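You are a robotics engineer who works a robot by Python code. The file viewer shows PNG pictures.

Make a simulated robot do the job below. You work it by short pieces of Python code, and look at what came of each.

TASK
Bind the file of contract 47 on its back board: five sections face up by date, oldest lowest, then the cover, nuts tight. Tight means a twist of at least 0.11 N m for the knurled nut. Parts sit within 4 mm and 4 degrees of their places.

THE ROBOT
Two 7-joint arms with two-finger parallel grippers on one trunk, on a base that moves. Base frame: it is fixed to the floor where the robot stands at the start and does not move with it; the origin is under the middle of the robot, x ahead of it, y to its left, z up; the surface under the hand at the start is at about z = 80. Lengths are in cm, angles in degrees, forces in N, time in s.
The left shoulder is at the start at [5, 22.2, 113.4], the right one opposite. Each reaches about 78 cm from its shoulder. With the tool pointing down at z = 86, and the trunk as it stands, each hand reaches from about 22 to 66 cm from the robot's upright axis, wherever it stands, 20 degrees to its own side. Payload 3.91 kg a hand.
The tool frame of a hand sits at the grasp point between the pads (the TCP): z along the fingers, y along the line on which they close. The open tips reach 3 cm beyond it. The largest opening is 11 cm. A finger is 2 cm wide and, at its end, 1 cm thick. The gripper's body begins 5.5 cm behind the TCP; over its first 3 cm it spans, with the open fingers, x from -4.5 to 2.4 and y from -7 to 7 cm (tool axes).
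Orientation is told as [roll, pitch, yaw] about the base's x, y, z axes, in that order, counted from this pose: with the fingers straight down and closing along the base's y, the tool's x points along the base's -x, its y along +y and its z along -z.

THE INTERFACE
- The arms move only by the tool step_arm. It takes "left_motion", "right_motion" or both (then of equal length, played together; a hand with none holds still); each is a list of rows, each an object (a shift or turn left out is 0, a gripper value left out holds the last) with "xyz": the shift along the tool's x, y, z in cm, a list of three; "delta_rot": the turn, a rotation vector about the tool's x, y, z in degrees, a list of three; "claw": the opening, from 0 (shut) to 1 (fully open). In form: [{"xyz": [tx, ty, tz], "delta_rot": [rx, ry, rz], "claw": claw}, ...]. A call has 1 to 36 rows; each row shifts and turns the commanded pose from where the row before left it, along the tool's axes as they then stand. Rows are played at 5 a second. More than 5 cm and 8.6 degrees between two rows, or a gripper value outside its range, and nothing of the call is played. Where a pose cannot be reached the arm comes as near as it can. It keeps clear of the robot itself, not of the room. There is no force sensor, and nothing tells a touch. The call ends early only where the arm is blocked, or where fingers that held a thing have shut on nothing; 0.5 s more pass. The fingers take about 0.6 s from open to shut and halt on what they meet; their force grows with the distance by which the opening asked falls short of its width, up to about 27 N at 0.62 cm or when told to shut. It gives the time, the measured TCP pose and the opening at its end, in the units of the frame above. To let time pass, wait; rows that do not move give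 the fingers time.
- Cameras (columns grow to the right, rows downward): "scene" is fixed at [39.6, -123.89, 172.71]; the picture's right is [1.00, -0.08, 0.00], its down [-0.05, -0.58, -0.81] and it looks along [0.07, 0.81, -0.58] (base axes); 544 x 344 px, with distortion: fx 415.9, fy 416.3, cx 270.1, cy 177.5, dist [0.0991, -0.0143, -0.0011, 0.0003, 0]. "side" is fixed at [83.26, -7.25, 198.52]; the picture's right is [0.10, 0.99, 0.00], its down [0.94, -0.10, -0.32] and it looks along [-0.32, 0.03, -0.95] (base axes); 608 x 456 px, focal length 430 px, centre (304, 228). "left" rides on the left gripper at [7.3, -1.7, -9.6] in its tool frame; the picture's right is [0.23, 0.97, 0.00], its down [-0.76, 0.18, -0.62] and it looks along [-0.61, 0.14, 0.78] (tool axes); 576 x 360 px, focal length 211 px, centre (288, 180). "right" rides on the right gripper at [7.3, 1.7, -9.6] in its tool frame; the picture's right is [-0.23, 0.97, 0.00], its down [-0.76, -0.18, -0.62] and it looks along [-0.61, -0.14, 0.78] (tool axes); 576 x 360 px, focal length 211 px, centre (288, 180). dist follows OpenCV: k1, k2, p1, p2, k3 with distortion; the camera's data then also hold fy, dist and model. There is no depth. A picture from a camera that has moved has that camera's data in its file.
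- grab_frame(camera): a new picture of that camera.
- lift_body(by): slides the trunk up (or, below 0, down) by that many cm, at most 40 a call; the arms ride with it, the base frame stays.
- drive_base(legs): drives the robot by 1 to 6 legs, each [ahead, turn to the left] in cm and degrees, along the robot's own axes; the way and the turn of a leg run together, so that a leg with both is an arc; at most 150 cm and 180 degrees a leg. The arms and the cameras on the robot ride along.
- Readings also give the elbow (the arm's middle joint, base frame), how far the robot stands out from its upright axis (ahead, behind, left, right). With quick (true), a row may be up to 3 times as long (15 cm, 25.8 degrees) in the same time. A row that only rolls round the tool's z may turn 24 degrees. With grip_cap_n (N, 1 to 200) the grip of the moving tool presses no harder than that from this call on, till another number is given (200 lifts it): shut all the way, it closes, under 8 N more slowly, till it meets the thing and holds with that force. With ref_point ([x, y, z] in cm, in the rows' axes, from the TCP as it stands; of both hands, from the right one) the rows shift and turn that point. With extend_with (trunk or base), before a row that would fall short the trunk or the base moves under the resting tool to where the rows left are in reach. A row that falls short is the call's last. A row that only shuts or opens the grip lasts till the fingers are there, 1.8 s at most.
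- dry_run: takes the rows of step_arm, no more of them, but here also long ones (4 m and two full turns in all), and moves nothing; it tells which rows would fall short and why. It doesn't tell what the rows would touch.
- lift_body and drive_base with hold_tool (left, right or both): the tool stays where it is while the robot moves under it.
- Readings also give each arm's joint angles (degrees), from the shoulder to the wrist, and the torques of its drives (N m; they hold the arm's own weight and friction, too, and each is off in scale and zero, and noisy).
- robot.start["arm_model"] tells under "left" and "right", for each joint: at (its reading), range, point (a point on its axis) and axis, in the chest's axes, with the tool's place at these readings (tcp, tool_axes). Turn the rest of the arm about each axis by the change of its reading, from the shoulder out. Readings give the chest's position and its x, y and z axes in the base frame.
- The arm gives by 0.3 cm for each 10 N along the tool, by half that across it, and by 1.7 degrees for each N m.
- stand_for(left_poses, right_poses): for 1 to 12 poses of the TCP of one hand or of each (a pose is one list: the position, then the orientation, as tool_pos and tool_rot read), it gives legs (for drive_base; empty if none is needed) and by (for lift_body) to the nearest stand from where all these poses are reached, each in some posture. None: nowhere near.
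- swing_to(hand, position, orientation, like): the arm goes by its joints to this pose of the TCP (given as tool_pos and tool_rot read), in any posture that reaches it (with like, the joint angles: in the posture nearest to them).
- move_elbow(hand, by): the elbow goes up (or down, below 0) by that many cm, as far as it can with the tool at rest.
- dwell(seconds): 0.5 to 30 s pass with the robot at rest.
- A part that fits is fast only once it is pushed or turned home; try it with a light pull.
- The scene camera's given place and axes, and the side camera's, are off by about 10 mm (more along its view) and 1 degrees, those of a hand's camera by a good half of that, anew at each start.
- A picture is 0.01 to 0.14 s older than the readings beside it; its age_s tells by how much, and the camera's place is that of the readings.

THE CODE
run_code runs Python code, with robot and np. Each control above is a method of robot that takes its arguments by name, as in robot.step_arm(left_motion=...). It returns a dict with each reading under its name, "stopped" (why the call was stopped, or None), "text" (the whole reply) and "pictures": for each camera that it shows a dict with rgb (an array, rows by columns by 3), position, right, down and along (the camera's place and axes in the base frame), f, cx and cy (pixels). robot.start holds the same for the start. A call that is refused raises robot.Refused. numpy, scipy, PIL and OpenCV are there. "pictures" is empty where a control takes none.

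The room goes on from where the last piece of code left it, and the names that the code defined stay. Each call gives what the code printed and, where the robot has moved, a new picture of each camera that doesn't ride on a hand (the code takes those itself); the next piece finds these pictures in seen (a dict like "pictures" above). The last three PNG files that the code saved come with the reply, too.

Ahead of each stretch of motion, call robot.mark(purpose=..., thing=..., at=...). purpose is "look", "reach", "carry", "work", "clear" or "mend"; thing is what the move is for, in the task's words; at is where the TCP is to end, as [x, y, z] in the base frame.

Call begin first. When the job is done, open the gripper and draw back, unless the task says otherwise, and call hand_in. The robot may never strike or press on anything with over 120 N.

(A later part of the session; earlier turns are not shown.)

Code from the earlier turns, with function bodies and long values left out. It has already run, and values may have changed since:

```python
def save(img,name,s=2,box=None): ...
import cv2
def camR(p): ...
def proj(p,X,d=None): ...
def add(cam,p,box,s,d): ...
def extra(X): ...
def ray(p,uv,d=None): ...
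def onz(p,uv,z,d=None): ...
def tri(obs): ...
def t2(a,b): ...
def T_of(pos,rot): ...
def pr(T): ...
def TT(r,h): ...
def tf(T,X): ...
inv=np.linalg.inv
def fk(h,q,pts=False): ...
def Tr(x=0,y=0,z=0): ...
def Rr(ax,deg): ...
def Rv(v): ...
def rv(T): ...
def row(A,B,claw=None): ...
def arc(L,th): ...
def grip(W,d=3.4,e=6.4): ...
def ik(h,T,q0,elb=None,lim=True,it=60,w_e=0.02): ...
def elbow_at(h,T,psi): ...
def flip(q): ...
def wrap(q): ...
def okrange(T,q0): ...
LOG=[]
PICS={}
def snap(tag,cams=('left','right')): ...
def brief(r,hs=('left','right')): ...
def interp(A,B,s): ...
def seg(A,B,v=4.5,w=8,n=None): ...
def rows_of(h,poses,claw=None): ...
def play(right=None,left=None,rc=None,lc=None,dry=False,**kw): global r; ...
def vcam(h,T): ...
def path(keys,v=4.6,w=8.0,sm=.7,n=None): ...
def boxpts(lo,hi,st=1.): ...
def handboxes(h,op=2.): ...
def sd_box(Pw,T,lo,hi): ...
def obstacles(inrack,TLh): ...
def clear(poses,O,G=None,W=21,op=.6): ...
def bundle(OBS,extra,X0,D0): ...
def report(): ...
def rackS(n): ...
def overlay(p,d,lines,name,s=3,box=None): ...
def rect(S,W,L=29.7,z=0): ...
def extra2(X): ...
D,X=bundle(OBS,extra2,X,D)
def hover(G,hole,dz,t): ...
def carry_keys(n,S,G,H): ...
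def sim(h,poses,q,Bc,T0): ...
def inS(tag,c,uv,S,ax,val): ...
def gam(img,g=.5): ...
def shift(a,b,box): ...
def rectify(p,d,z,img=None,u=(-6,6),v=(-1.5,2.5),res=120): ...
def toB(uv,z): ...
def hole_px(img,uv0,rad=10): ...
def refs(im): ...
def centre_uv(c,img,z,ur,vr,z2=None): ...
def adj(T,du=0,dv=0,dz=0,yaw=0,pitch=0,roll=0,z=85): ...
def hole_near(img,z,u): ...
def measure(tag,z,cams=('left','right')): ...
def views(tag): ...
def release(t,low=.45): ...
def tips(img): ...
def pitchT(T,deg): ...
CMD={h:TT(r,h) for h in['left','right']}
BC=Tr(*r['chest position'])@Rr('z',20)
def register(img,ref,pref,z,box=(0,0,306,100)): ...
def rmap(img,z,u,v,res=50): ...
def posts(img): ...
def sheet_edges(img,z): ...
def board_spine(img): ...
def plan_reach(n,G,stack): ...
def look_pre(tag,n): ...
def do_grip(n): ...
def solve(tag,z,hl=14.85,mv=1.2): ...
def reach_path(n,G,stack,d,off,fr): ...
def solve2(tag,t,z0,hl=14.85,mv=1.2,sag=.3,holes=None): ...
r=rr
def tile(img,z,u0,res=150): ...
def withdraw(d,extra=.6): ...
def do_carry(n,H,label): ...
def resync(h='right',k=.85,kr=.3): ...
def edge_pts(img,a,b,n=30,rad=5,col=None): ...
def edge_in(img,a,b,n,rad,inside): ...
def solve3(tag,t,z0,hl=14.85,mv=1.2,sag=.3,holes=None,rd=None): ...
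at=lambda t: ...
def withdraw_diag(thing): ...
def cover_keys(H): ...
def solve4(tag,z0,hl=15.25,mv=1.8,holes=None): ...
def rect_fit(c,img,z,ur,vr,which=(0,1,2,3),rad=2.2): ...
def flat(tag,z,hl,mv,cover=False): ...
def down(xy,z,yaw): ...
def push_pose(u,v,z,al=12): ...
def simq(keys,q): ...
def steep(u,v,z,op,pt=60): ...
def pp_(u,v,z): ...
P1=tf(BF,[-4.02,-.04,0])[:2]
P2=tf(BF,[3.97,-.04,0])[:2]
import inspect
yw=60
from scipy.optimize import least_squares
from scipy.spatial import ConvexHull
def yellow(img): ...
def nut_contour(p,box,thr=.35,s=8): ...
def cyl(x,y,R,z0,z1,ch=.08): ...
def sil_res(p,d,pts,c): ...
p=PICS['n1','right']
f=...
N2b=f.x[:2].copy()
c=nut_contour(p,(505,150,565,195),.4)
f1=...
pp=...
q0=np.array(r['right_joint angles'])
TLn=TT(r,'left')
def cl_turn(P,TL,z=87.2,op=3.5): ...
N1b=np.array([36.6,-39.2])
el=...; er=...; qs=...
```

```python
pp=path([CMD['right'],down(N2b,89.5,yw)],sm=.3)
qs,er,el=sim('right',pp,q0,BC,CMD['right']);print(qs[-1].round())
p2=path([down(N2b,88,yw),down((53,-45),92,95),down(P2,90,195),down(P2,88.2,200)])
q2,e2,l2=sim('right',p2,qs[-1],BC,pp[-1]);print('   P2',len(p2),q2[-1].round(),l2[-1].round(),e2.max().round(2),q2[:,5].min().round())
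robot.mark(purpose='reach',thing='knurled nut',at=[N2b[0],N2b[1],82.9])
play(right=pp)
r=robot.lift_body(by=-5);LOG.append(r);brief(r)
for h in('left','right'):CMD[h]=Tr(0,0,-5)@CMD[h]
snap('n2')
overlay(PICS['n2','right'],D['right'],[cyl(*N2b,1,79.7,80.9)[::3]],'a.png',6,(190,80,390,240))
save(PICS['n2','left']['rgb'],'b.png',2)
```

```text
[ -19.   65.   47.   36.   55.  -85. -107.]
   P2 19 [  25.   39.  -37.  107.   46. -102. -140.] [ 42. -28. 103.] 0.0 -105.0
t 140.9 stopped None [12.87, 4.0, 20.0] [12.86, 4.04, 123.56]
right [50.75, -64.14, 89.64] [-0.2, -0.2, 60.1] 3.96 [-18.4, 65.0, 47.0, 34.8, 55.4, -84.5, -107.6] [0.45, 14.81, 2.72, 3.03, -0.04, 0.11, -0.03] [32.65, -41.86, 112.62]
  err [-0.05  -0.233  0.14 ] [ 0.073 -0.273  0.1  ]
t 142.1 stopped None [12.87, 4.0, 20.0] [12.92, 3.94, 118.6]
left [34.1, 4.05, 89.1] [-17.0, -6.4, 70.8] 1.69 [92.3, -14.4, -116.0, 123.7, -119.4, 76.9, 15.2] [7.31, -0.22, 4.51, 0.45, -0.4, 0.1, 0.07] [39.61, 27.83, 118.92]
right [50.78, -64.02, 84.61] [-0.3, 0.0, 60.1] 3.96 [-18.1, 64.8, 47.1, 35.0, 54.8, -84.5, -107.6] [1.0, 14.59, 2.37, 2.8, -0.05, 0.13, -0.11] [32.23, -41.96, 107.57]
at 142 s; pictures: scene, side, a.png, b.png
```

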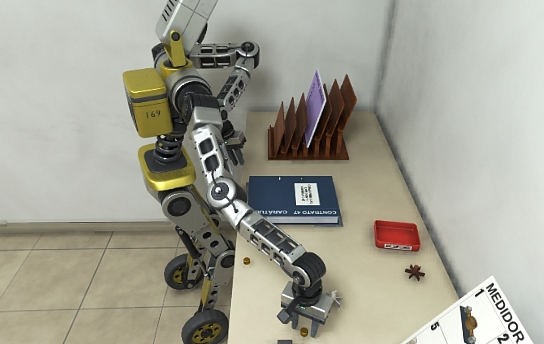

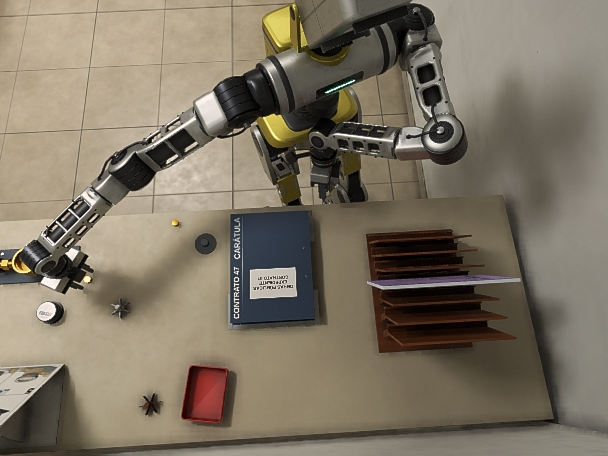

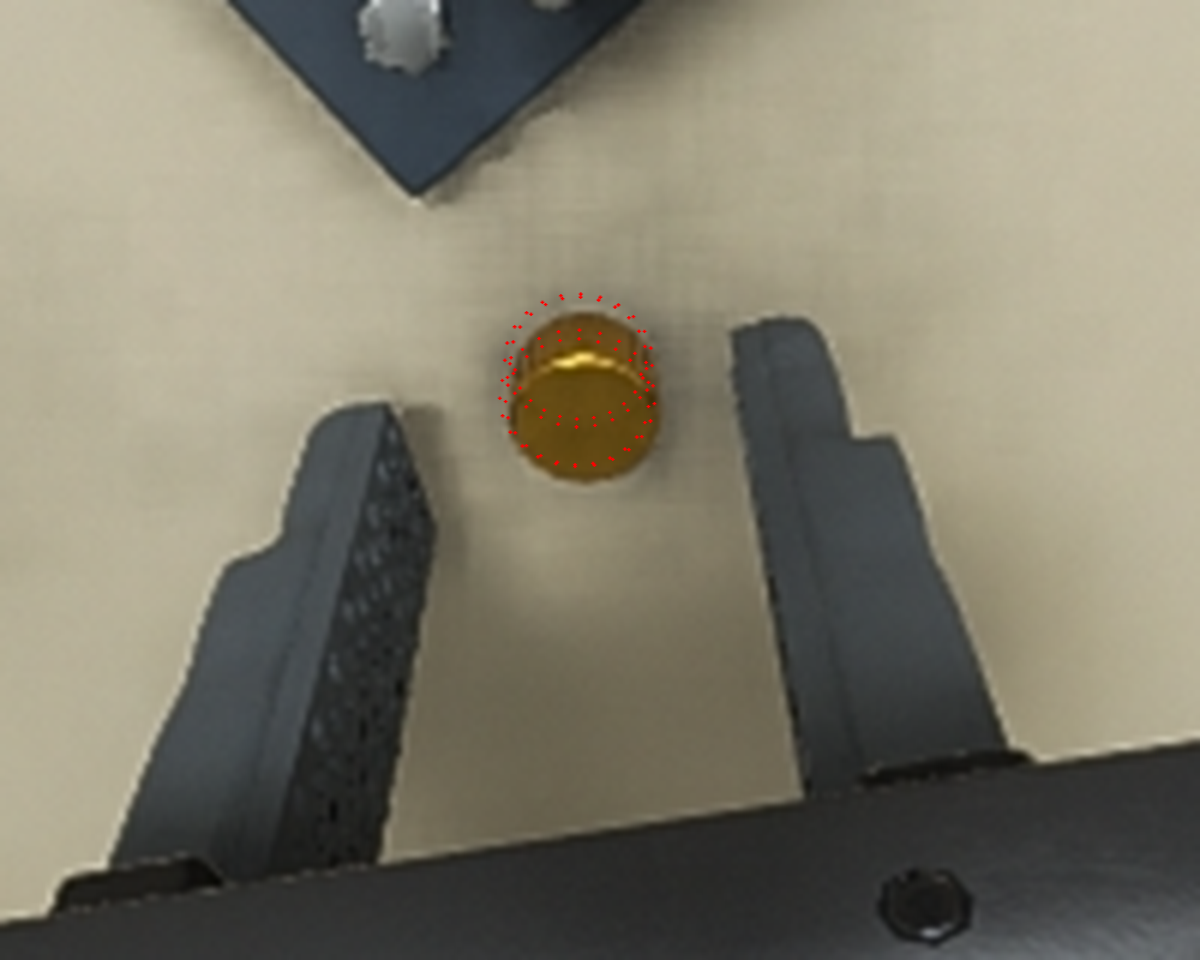

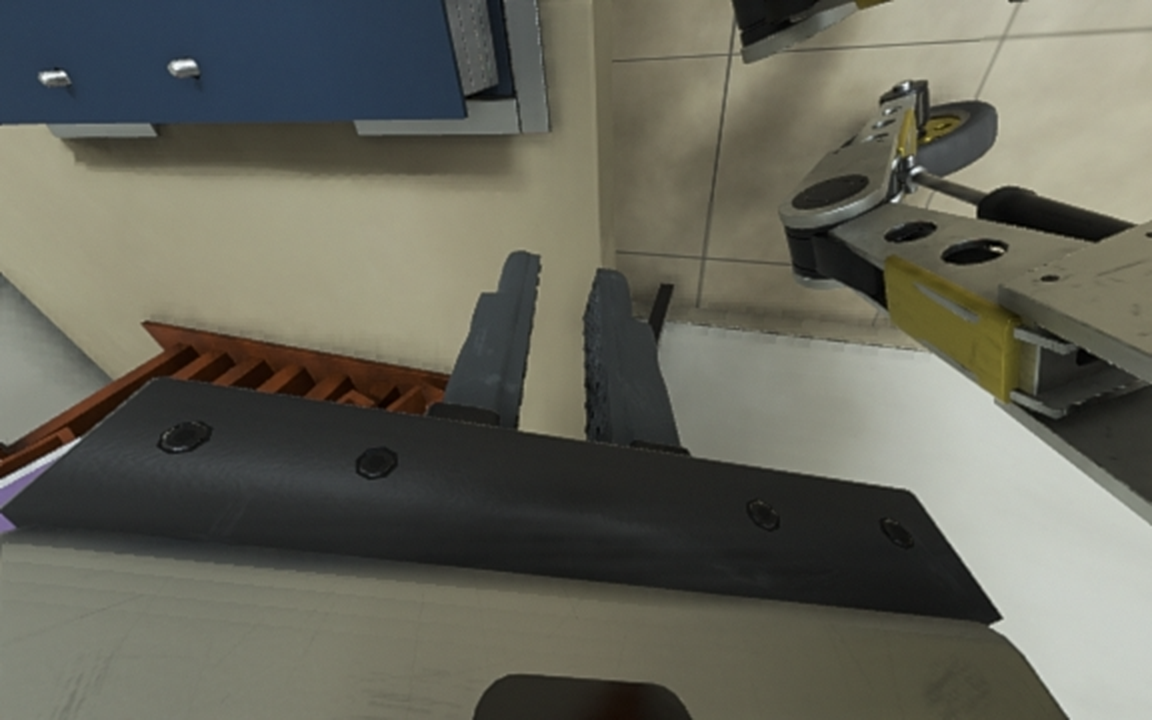

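```python
p=PICS['n2','right'];T=TT(r,'right')
pc=vcam('right',np.eye(4));pc['rgb']=p['rgb']
print(p['position'],vcam('right',T)['position'])
def fing(op):
    L=[]
    for s in(-1,1):
        L+=[np.c_[np.linspace(-1,1,9),np.full(9,s*op/2),np.full(9,3.)]]
        for x in(-1,1):L+=[np.c_[np.full(9,x),np.full(9,s*op/2),np.linspace(-5,3,9)]]
    return L
pg=dict(pc);pg['rgb']=gam(p['rgb'],.6) 
overlay(pg,D['right'],fing(4.0),'a.png',10,(230,120,350,220))
c=nut_contour(p,(265,120,310,170),.3)
for z0 in (79.7,80.0):
    f=least_squares(lambda v:sil_res(p,D['right'],cyl(v[0],v[1],v[2],z0,z0+1.17),c),[50.7,-63.9,1],loss='soft_l1',f_scale=.3);print(f.x,np.std(f.fun),tf(inv(T),np.array([*f.x[:2],z0])))
save(seen['scene']['rgb'],'b.png',14,(280,300,335,344))
save(seen['side']['rgb'],'c.png',14,(60,255,110,300))
```

```text
[ 45.63 -69.58  94.19] [ 45.624 -69.476  94.201]
[ 50.925 -63.635   0.966] 0.24334722770337308 [-0.406  0.092  4.91 ]
[ 50.806 -63.757   0.944] 0.23673235603460374 [-0.241  0.133  4.609]
at 142 s; pictures: a.png, b.png, c.png
```

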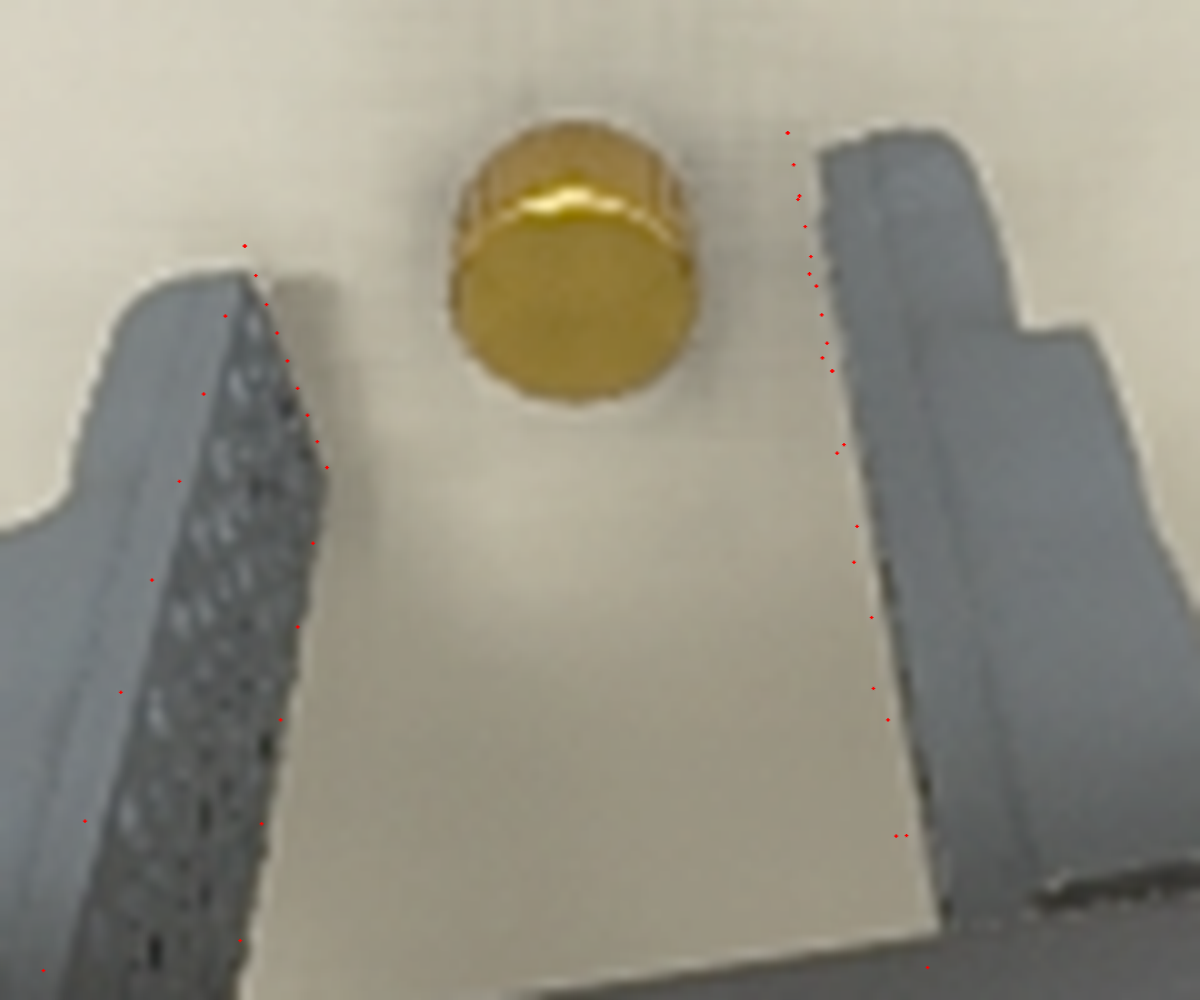

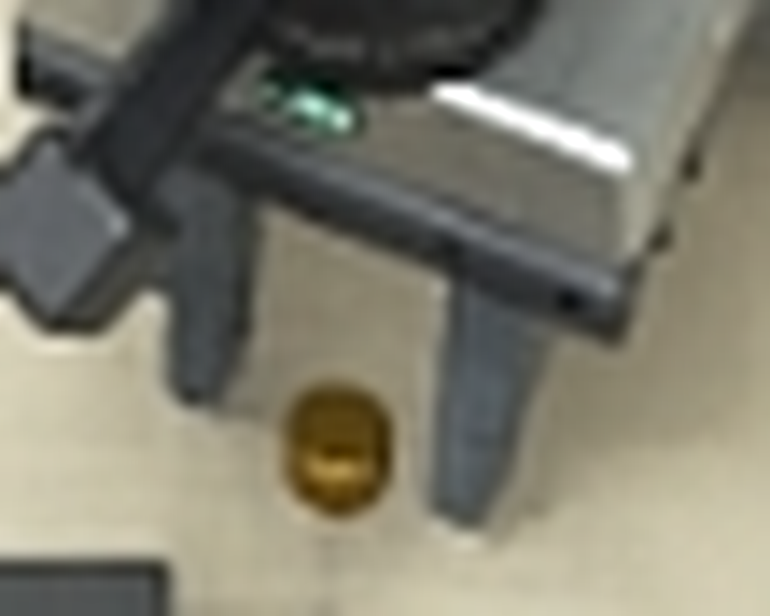

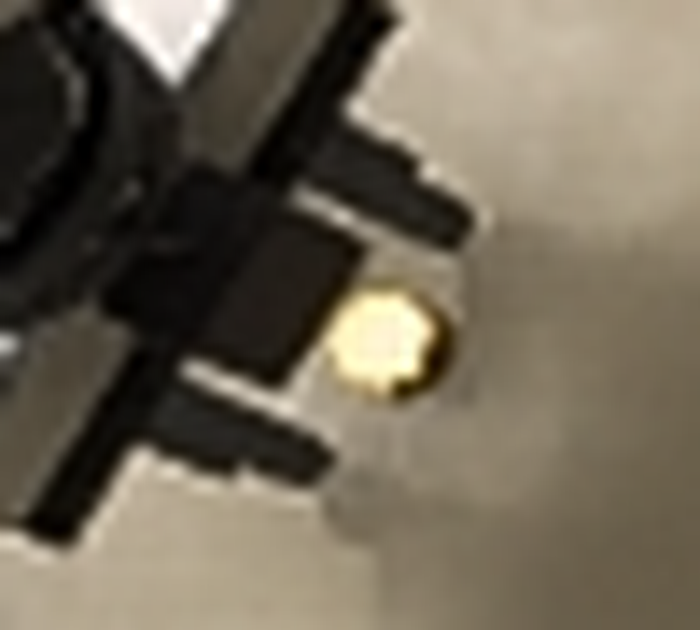

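```python
G=CMD['right']@Tr(-.18,0,1.6)
pp=[interp(CMD['right'],G,s) for s in(.5,.88,1)]+[G]
play(right=pp,rc=[3.7/11,3.2/11,2.9/11,0],grip_cap_n=20)
snap('n3',('right',))
p=PICS['n3','right'];pc=vcam('right',np.eye(4));pc['rgb']=gam(p['rgb'],.6)
overlay(pc,D['right'],[],'a.png',10,(230,110,350,220))
save(seen['scene']['rgb'],'b.png',14,(280,300,335,344))
```

```text
t 144.0 stopped None [12.87, 4.0, 20.0] [12.94, 3.94, 118.6]
right [50.86, -63.92, 83.02] [0.0, 0.0, 60.2] 1.84 [-13.9, 64.5, 43.1, 31.3, 54.4, -82.1, -108.9] [0.74, 15.78, 2.44, 2.82, -0.04, 0.05, -0.07] [33.3, -41.59, 106.82]
  err [-0.03  -0.169  0.12 ] [0.  0.  0.2]
at 144 s; pictures: scene, side, a.png, b.png
```

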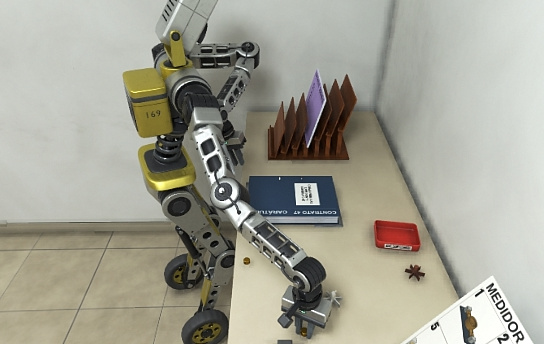

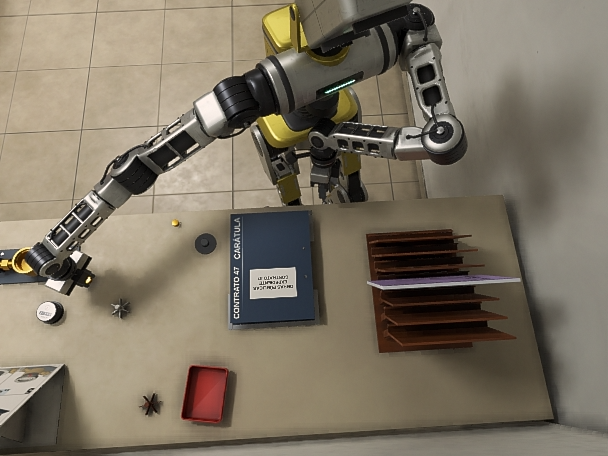

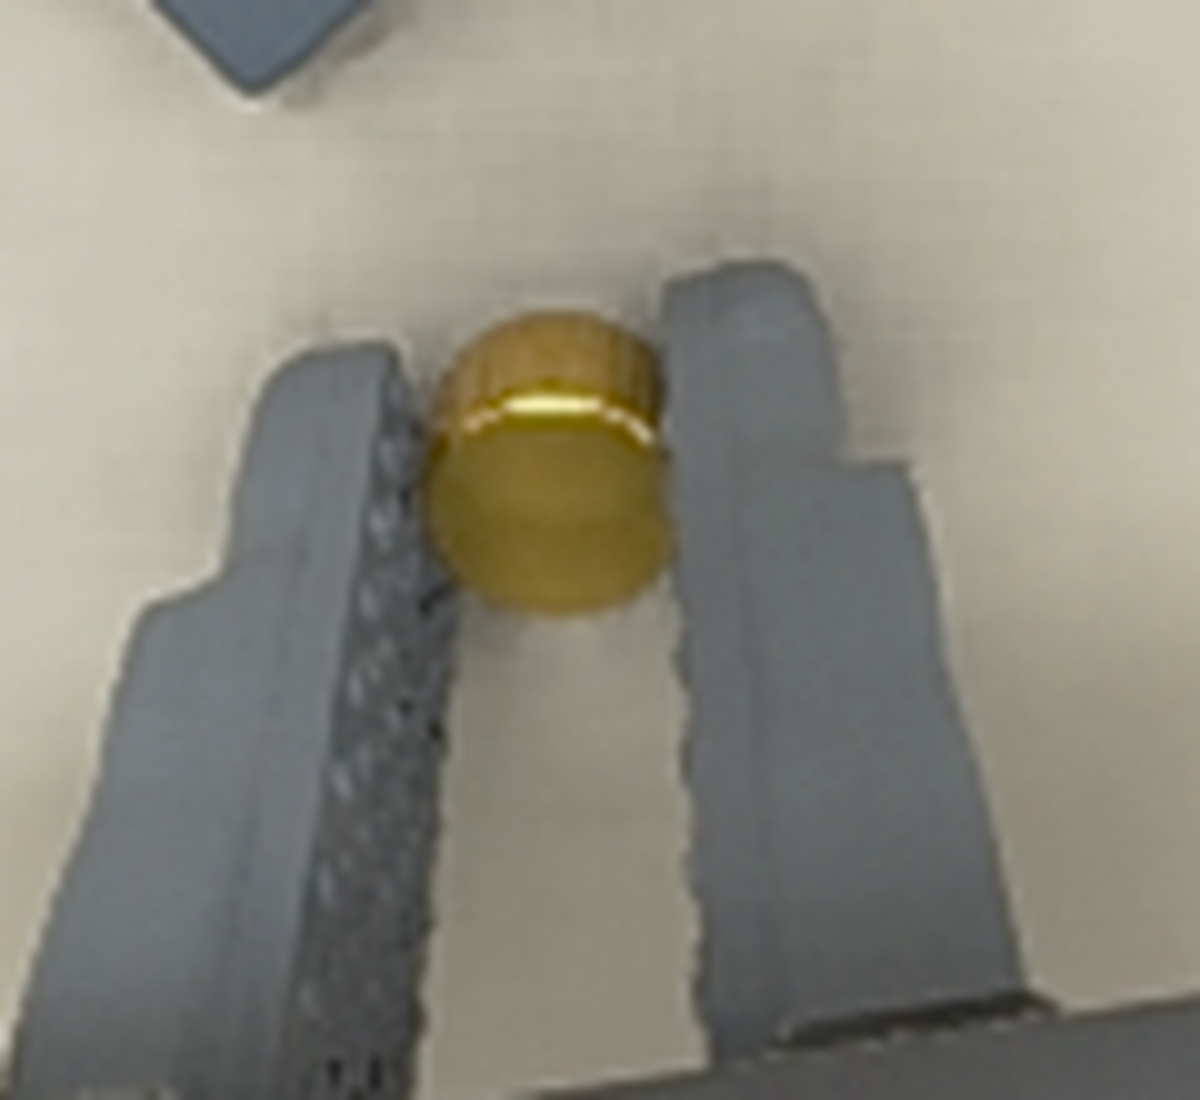

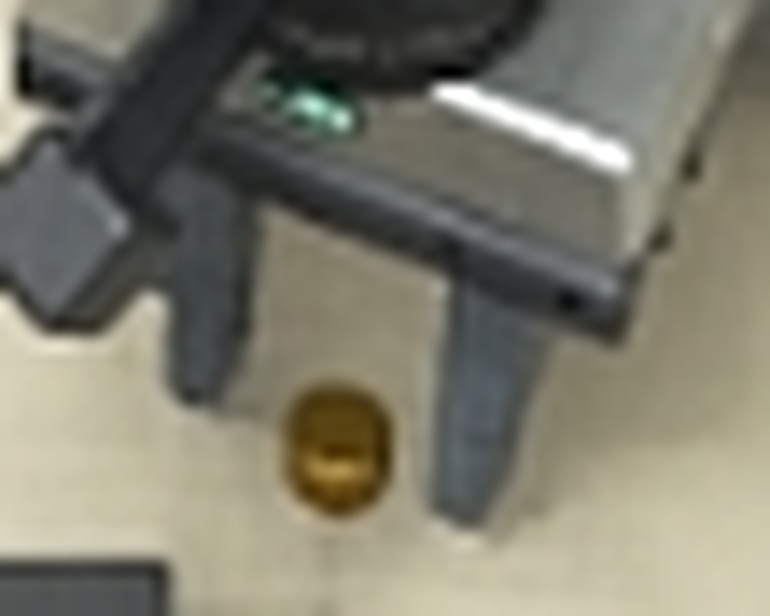

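```python
robot.mark(purpose='carry',thing='knurled nut',at=[P2[0],P2[1],87.3])
r=robot.lift_body(by=5);LOG.append(r);brief(r)
for h in('left','right'):CMD[h]=Tr(0,0,5)@CMD[h]
print(pr(CMD['right']))
q0=np.array(r['right_joint angles']);A=CMD['right']
for mid in ((53,-45,91),(50,-45,91),(56,-45,91)):
  for ym in (95,115,135,150):
    p2=path([A,down(mid,mid[2],ym),down(P2,90,215)])
    q2,e2,l2=sim('right',p2,q0,BC,A)
    p3=[down(P2,87.3,y) for y in range(215,-100,-20)]
    q3,e3,l3=sim('right',p3,q2[-1],BC,p2[-1])
    print(mid,ym,len(p2),q2[-1].round(),l2[-1].round(),e2.max().round(2),q2[:,1].max().round(),np.abs(np.diff(q2,axis=0)).max().round(),'| turn',q3[7].round(),q3[-1].round(),e3.max().round(2))
```

```text
t 145.2 stopped None [12.87, 4.0, 20.0] [12.96, 3.9, 123.54]
left [34.0, 4.02, 94.09] [-17.0, -6.3, 70.9] 1.69 [92.4, -14.5, -116.0, 123.6, -119.3, 76.7, 15.2] [8.51, 0.77, 4.49, 0.97, -0.24, 0.26, 0.11] [39.62, 27.52, 123.75]
right [50.87, -64.03, 88.0] [-0.1, 0.1, 60.1] 1.84 [-13.9, 64.7, 42.8, 31.1, 54.6, -81.9, -109.0] [-0.15, 15.59, 2.61, 3.03, 0.08, -0.1, 0.0] [33.16, -41.29, 111.97]
(array([ 50.89 , -63.751,  87.9  ]), array([ 0.,  0., 60.]))
(53, -45, 91) 95 21 [  27.   39.  -37.  109.   49. -104. -153.] [ 43. -28. 103.] 0.0 60.0 17.0 | turn [  13.   14.  -10.  106.   17. -115.  -40.] [  12.   12.   -9.  106.   15. -115.  118.] 0.44
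(53, -45, 91) 115 21 [  27.   39.  -36.  109.   48. -105. -153.] [ 43. -28. 103.] 0.0 61.0 12.0 | turn [  12.   13.  -10.  106.   17. -115.  -40.] [  12.   12.   -9.  106.   15. -115.  118.] 0.44
(53, -45, 91) 135 21 [  26.   39.  -36.  109.   48. -105. -154.] [ 43. -28. 103.] 0.0 62.0 13.0 | turn [  12.   13.  -10.  106.   17. -115.  -40.] [  12.   12.   -9.  106.   15. -115.  118.] 0.44
(53, -45, 91) 150 22 [  26.   39.  -36.  109.   48. -105. -154.] [ 43. -28. 103.] 0.0 64.0 15.0 | turn [  12.   13.  -10.  106.   16. -115.  -41.] [  12.   12.   -9.  106.   15. -115.  118.] 0.44
(50, -45, 91) 95 21 [  27.   40.  -37.  109.   49. -104. -153.] [ 43. -28. 103.] 0.0 60.0 18.0 | turn [  13.   14.  -10.  106.   17. -115.  -40.] [  12.   12.   -9.  106.   15. -115.  118.] 0.44
(50, -45, 91) 115 21 [  27.   39.  -36.  109.   48. -105. -153.] [ 43. -28. 103.] 0.0 61.0 13.0 | turn [  12.   13.  -10.  106.   17. -115.  -40.] [  12.   12.   -9.  106.   15. -115.  118.] 0.44
(50, -45, 91) 135 21 [  27.   39.  -36.  109.   48. -105. -154.] [ 43. -28. 103.] 0.0 63.0 15.0 | turn [  12.   13.  -10.  106.   17. -115.  -40.] [  12.   12.   -9.  106.   15. -115.  118.] 0.44
(50, -45, 91) 150 22 [  26.   39.  -36.  109.   48. -105. -154.] [ 43. -28. 103.] 0.0 64.0 16.0 | turn [  12.   13.  -10.  106.   16. -115.  -40.] [  12.   12.   -9.  106.   15. -115.  118.] 0.44
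(56, -45, 91) 95 21 [  27.   39.  -37.  109.   48. -104. -153.] [ 43. -28. 103.] 0.0 60.0 15.0 | turn [  12.   14.  -10.  106.   17. -115.  -40.] [  12.   12.   -9.  106.   15. -115.  118.] 0.44
(56, -45, 91) 115 21 [  27.   39.  -36.  109.   48. -105. -154.] [ 43. -28. 103.] 0.0 62.0 12.0 | turn [  12.   13.  -10.  106.   17. -115.  -40.] [  12.   12.   -9.  106.   15. -115.  118.] 0.44
(56, -45, 91) 135 21 [  26.   39.  -36.  109.   48. -105. -154.] [ 43. -28. 103.] 0.0 62.0 11.0 | turn [  12.   13.  -10.  106.   16. -115.  -41.] [  12.   12.   -9.  106.   15. -115.  118.] 0.44
(56, -45, 91) 150 22 [  26.   38.  -35.  109.   47. -105. -154.] [ 43. -28. 103.] 0.0 63.0 13.0 | turn [  12.   13.  -10.  106.   16. -115.  -41.] [  12.   12.   -9.  106.   15. -115.  118.] 0.44
at 145 s; pictures: scene, side
```

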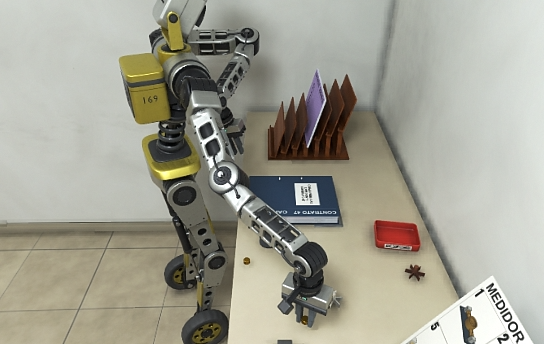

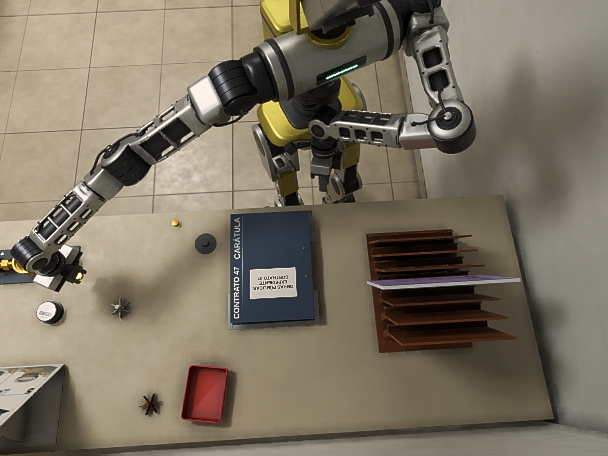

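```python
resync('right',.7)
p2=path([CMD['right'],down((53,-45),91,120),down(P2,90.2,215)])
t=play(right=p2,dry=True);print(t);assert 'every row is in reach' in t
play(right=p2)
snap('n4')
posts=[np.c_[np.tile(P,(2,1)),[83.77,84.45]] for P in(P1,P2)]
overlay(PICS['n4','right'],D['right'],posts,'a.png',6,(170,70,400,240))
T=TT(r,'right')
overlay(PICS['n4','left'],D['left'],posts+[tf(T,cyl(0,0,1,2.1,3.3))[::4]],'b.png',8,(0,0,180,90))
print(r['text'])
```

```text
every row is in reach
t 149.8 stopped None [12.87, 4.0, 20.0] [12.96, 3.91, 123.5]
right [57.35, -3.89, 90.36] [-0.1, -0.1, -145.1] 1.84 [32.3, 44.2, -44.5, 109.5, 54.0, -99.9, -149.0] [7.54, 4.09, 5.25, 2.95, -0.01, 0.12, -0.06] [44.17, -29.39, 105.28]
  err [-0.161 -0.063  0.16 ] [ 0.025  0.139 -0.1  ]
time: 149.8
left_tool_pos: [33.99, 4.03, 94.14]
left_tool_rot: [-17.0, -6.3, 70.8]
left_opening: 1.69
left_joint angles: [92.5, -14.5, -115.8, 123.7, -119.2, 76.8, 15.2]
left_joint torques: [8.36, 0.93, 4.47, 0.81, -0.28, 0.17, 0.01]
left_elbow: [39.62, 27.52, 123.75]
right_tool_pos: [57.35, -3.89, 90.36]
right_tool_rot: [-0.1, -0.1, -145.1]
right_opening: 1.84
right_joint angles: [32.3, 44.2, -44.5, 109.5, 54.0, -99.9, -149.0]
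right_joint torques: [7.54, 4.09, 5.25, 2.95, -0.01, 0.12, -0.06]
right_elbow: [44.17, -29.39, 105.28]
right joints allow a turn about the tool's z of: [330.0, -30.0]
trunk travel left (down, up): [-47.8, 0.5]
robot x, y, heading: [12.87, 4.0, 20.0]
stands out: [49.3, 29.3, 29.3, 49.4]
chest position: [12.96, 3.91, 123.5]
chest axes: [[0.9392, 0.3433, 0.0], [-0.3433, 0.9392, 0.0], [0.0, 0.0, 1.0]]
at 150 s; pictures: scene, side, a.png, b.png
```

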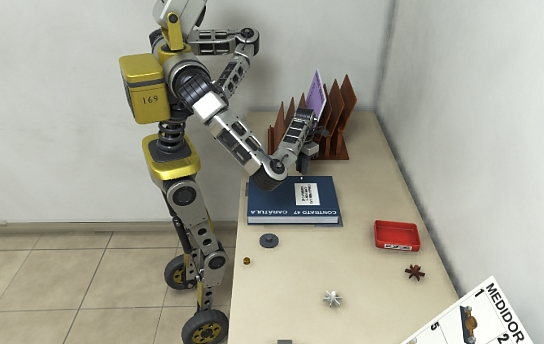

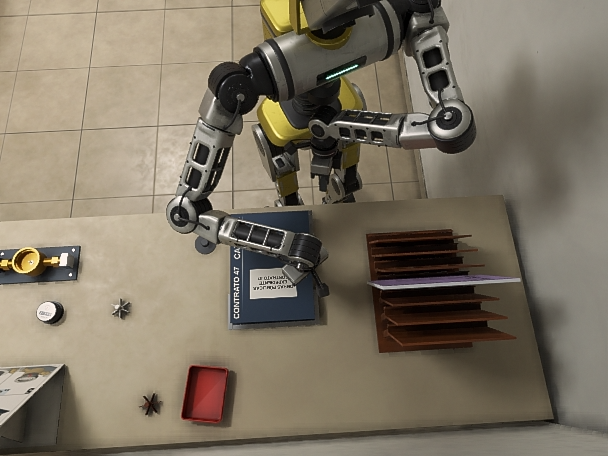

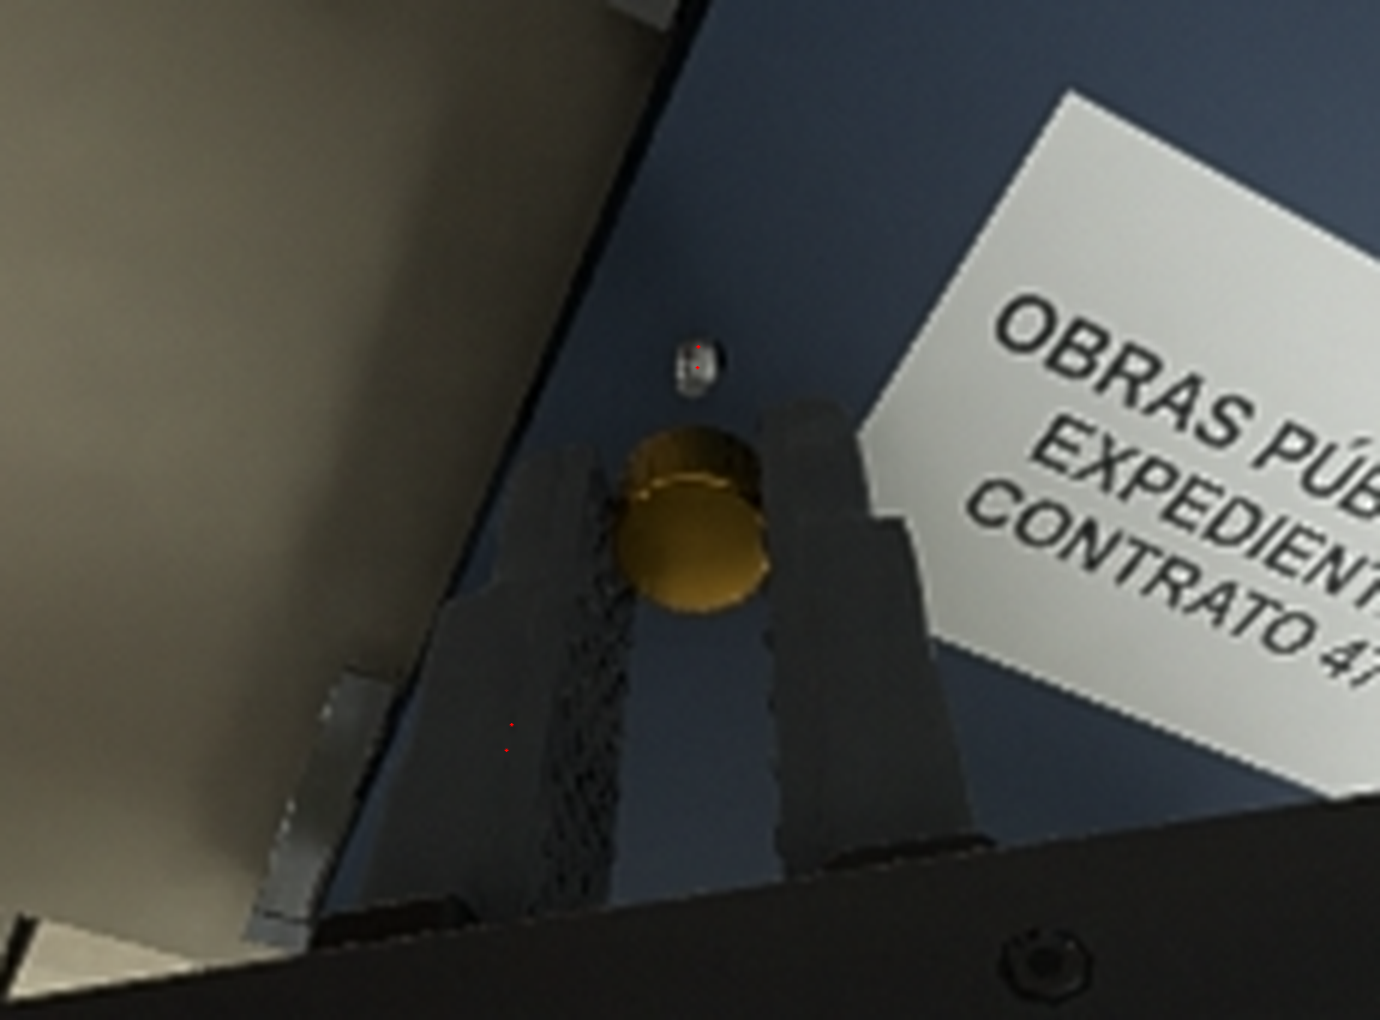

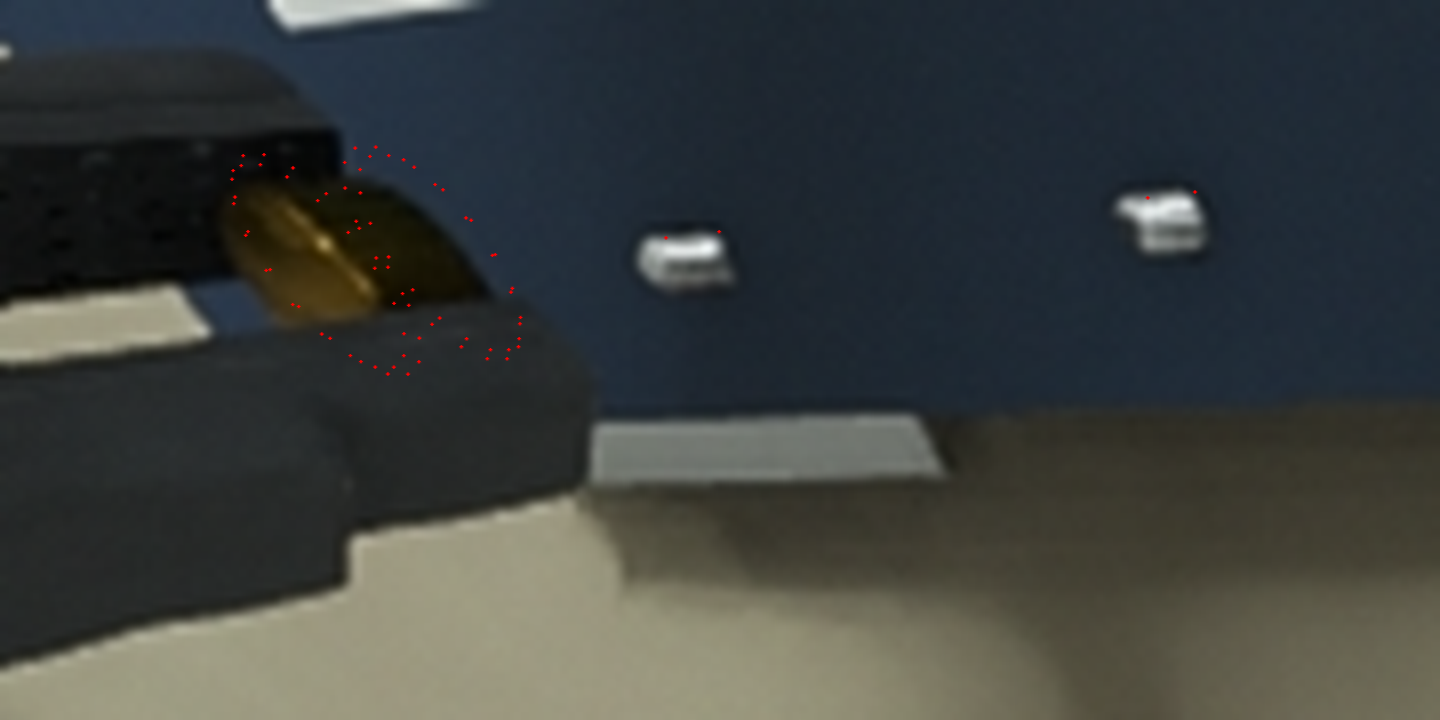

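```python
def toolcam(p): 
    pc=vcam('right',np.eye(4));pc['rgb']=p['rgb'];return pc
def nutfit(tag,zb=3.3,thr=.3,box=(262,132,310,180)):
    pc=toolcam(PICS[tag,'right']);c=nut_contour(pc,box,thr);c=c[c[:,0]<294.5]
    f=least_squares(lambda v:sil_res(pc,D['right'],cyl(v[0],v[1],v[2],zb-1.17,zb),c),[0,0,1],loss='soft_l1',f_scale=.3)
    return f.x,np.std(f.fun)
print(nutfit('n3'),nutfit('n4',thr=.2))
pc=toolcam(PICS['n4','right'])
for zt in (90.36,90.25):
    print(onz(pc,(286.2,131.2),zt-84.08,D['right']))
pg=dict(pc);pg['rgb']=gam(pc['rgb'],.6)
v=nutfit('n4',thr=.2)[0]
overlay(pg,D['right'],[cyl(*v,2.13,3.3)[::3],np.array([[v[0],v[1],90.3-z] for z in(83.77,84.45)])],'a.png',14,(255,115,320,180))
H=CMD['right']@Tr(0,0,2.9)
p3=[H]+[H@Rr('z',a) for a in range(20,301,20)]
print(play(right=p3,dry=True))
```

```text
(array([-0.351,  0.043,  1.   ]), np.float64(0.18888980860827173)) (array([-0.386,  0.024,  1.015]), np.float64(0.3584124341539723))
[0.03  0.089 6.28 ]
[0.079 0.102 6.17 ]
every row is in reach
at 150 s; pictures: scene, side, a.png
```

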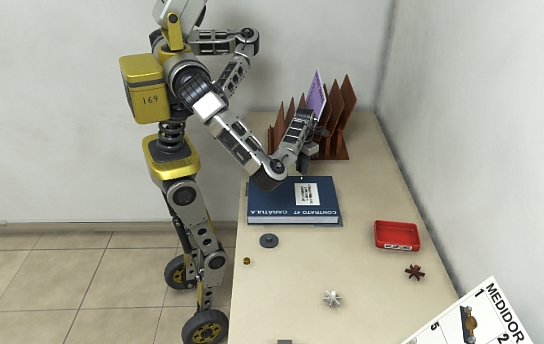

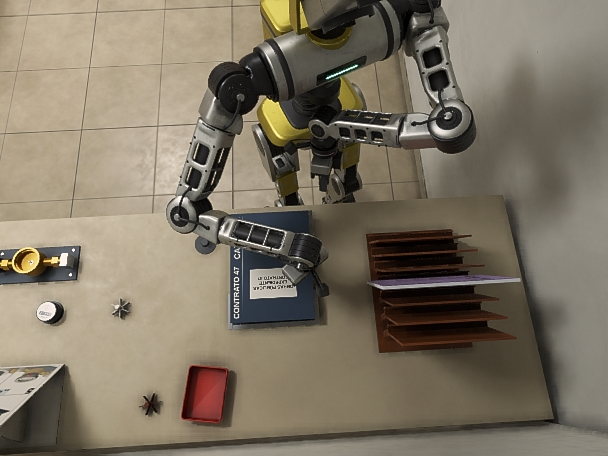

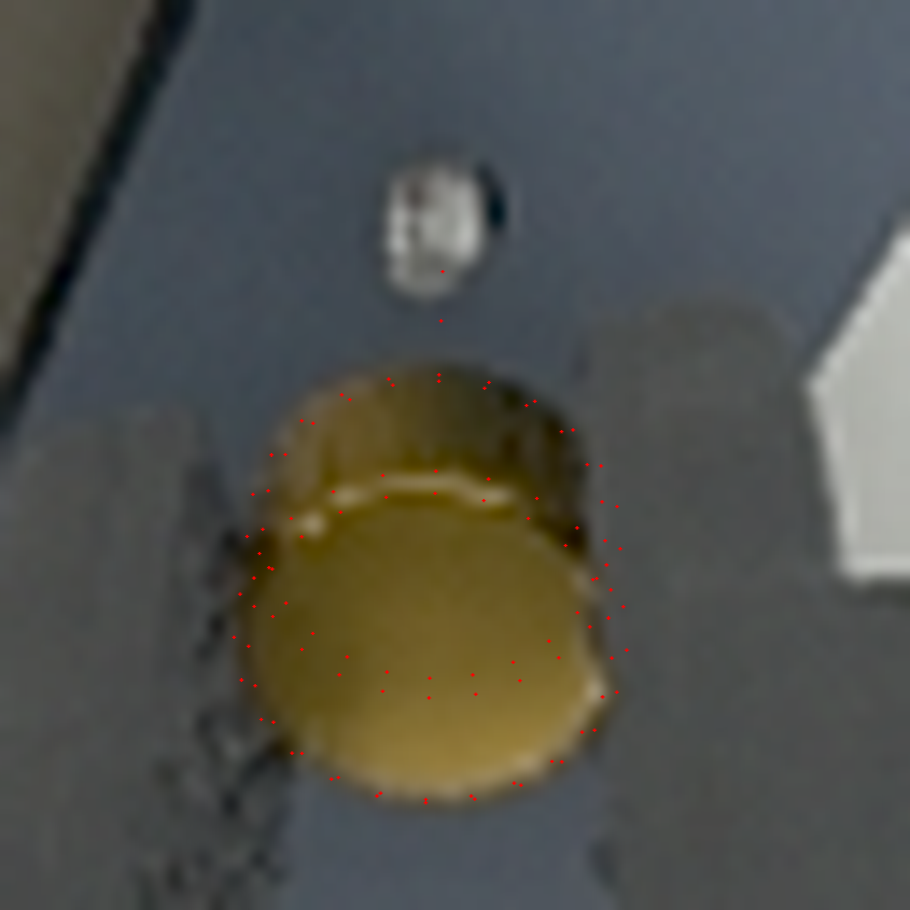

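```python
def avg(cam,n=4):
    ps=[robot.grab_frame(camera=cam)['pictures'][cam] for i in range(n)]
    p=dict(ps[0]);p['rgb']=np.mean([q['rgb'] for q in ps],0).round().astype(np.uint8);return p
pl=avg('left');PICS['n4','left']=pl
save(gam(pl['rgb'],.5),'a.png',20,(20,12,100,52))
print(pl['position'])
```

```text
[ 30.16  -3.32 103.  ]
at 150 s; pictures: a.png
```

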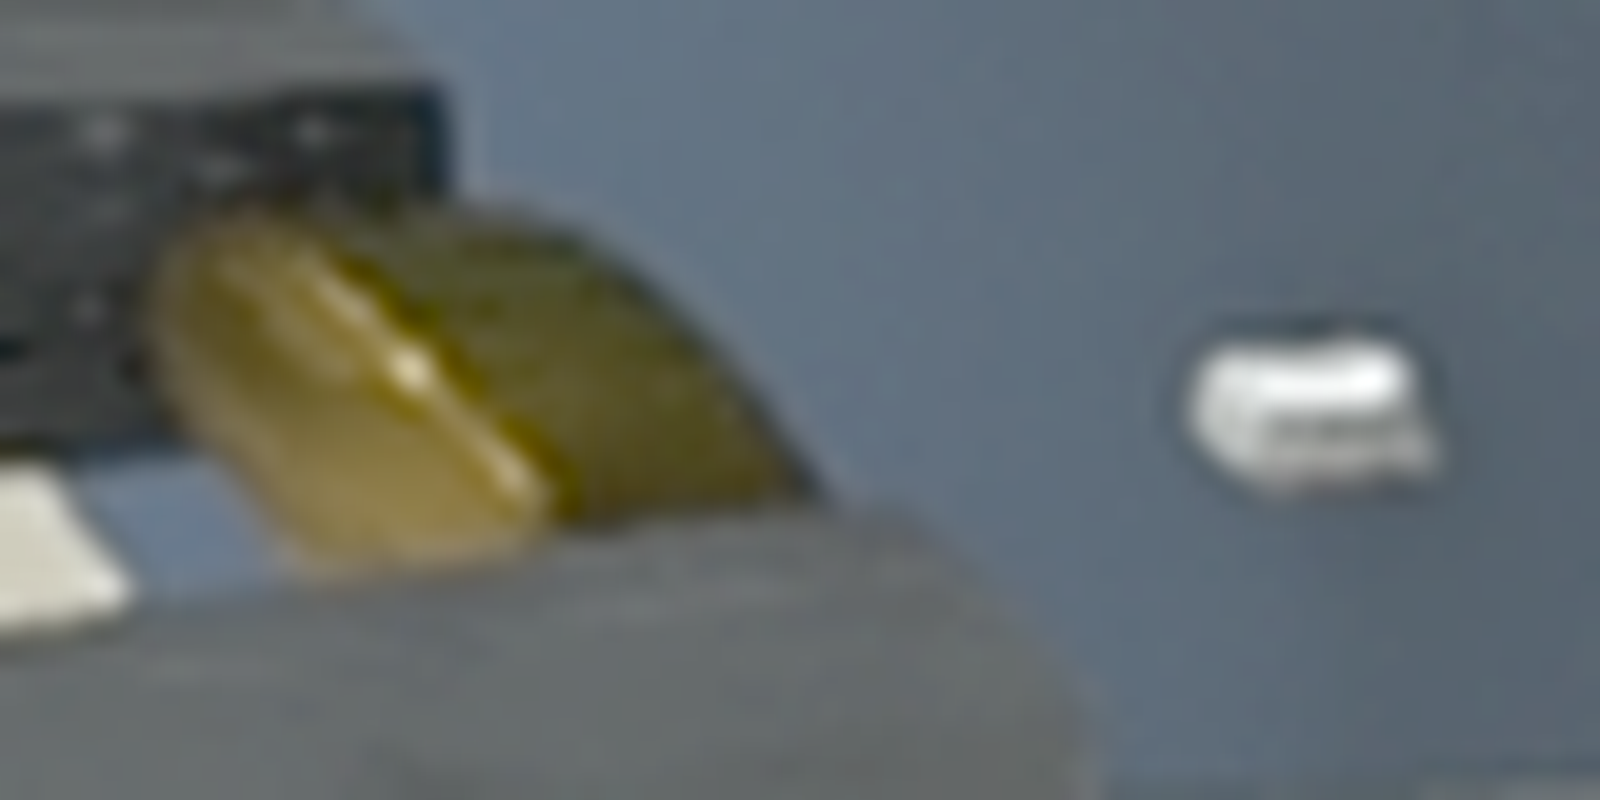

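```python
def postpts(x,y,z0=83.77,z1=84.45,R=.275):
    a=np.linspace(0,2*np.pi,36,endpoint=False);L=[(R,z0)]+[(R*np.cos(b),z1-R+R*np.sin(b)) for b in np.linspace(0,1.5,6)]
    return np.concatenate([np.c_[x+rr*np.cos(a),y+rr*np.sin(a),0*a+z] for rr,z in L])
ln=np.array([(150,320),(165,250),(230,212),(480,200),(570,228),(660,300),(740,385),(820,490),(180,410),(240,500),(280,555)])/20+[20,12]
lpo=np.array([(1192,405),(1215,350),(1300,342),(1370,338),(1405,365),(1440,460),(1400,478),(1280,490),(1220,462)])/20+[20,12]
rn=np.array([(430,366),(340,388),(275,450),(245,560),(240,630),(270,720),(340,780),(430,803),(520,785),(575,745),(510,380),(565,420)])/14+[255,115]
rpo=np.array([(440,160),(400,177),(386,230),(392,275),(428,296),(465,275),(482,220),(472,178)])/14+[255,115]
def relfit(P,pl,pr_,ln,lpo,rn,rpo,zb):
    def res(v):
        n=cyl(P[0]+v[0],P[1]+v[1],1.0,v[2],v[2]+1.2);po=postpts(*P)
        return np.r_[sil_res(pl,D['left'],n,ln+v[3:5]),sil_res(pl,D['left'],po,lpo+v[3:5]),sil_res(pr_,D['right'],n,rn+v[5:7]),sil_res(pr_,D['right'],po,rpo+v[5:7])]
    f=least_squares(res,[0,0,zb,0,-3,0,0]);return f
f=relfit(P2,pl,PICS['n4','right'],ln,lpo,rn,rpo,87.)
print(f.x,np.std(f.fun),f.fun.round(1));F4=f.x.copy()
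print(np.sqrt(np.diag(inv(f.jac.T@f.jac)))*.5)
```

```text
[-0.246 -0.103 87.086  1.455 -3.812 -0.077 -2.506] 0.6305263901192605 [-0.2 -0.8 -0.5 -0.7 -0.4 -0.6 -0.6 -0.2 -0.1 -0.4 -0.3  1.2  1.1  0.5  1.2  1.3  1.  -0.2  0.4  1.1 -0.2 -0.3 -0.7 -0.5 -0.8 -0.6 -0.1  0.2  0.2 -0.1 -0.1
 -0.4  0.9  0.8  0.6  0.8  0.6 -0.4 -0.2  0.4]
[0.023 0.017 0.021 0.249 0.21  0.218 0.241]
at 150 s; pictures: none, as the robot has not moved
```

```python
A=CMD['right'];G=Tr(.24,.10,-2.45)@A
play(right=[interp(A,G,s) for s in(.35,.72,.93,1)])
pl=avg('left');PICS['n5','left']=pl;PICS['n5','right']=avg('right')
def lov(pl,pts,off,name='a.png',box=(40,12,110,52)):
    p=dict(pl);p['rgb']=gam(pl['rgb'],.5);p['cx']=pl['cx']-off[0];p['cy']=pl['cy']-off[1]
    for k in('position','right','down','along'):p[k]=PICS['n4','left'][k]
    overlay(p,D['left'],pts,name,20,box)
lov(pl,[cyl(*P2,1,84.64,85.84)[::2],postpts(*P2)[::4]],F4[3:5])
save(gam(PICS['n5','right']['rgb'],.6),'b.png',14,(255,115,320,180))
```

```text
t 150.9 stopped None [12.87, 4.0, 20.0] [12.96, 3.91, 123.5]
right [57.74, -3.63, 87.74] [-0.2, -0.2, -145.2] 1.84 [30.9, 43.2, -46.0, 106.1, 51.7, -96.3, -150.4] [7.95, 3.59, 4.63, 3.44, 0.0, -0.01, -0.01] [43.88, -29.22, 104.75]
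  err [-0.011  0.097 -0.01 ] [ 0.05   0.278 -0.2  ]
at 151 s; pictures: scene, side, a.png, b.png
```

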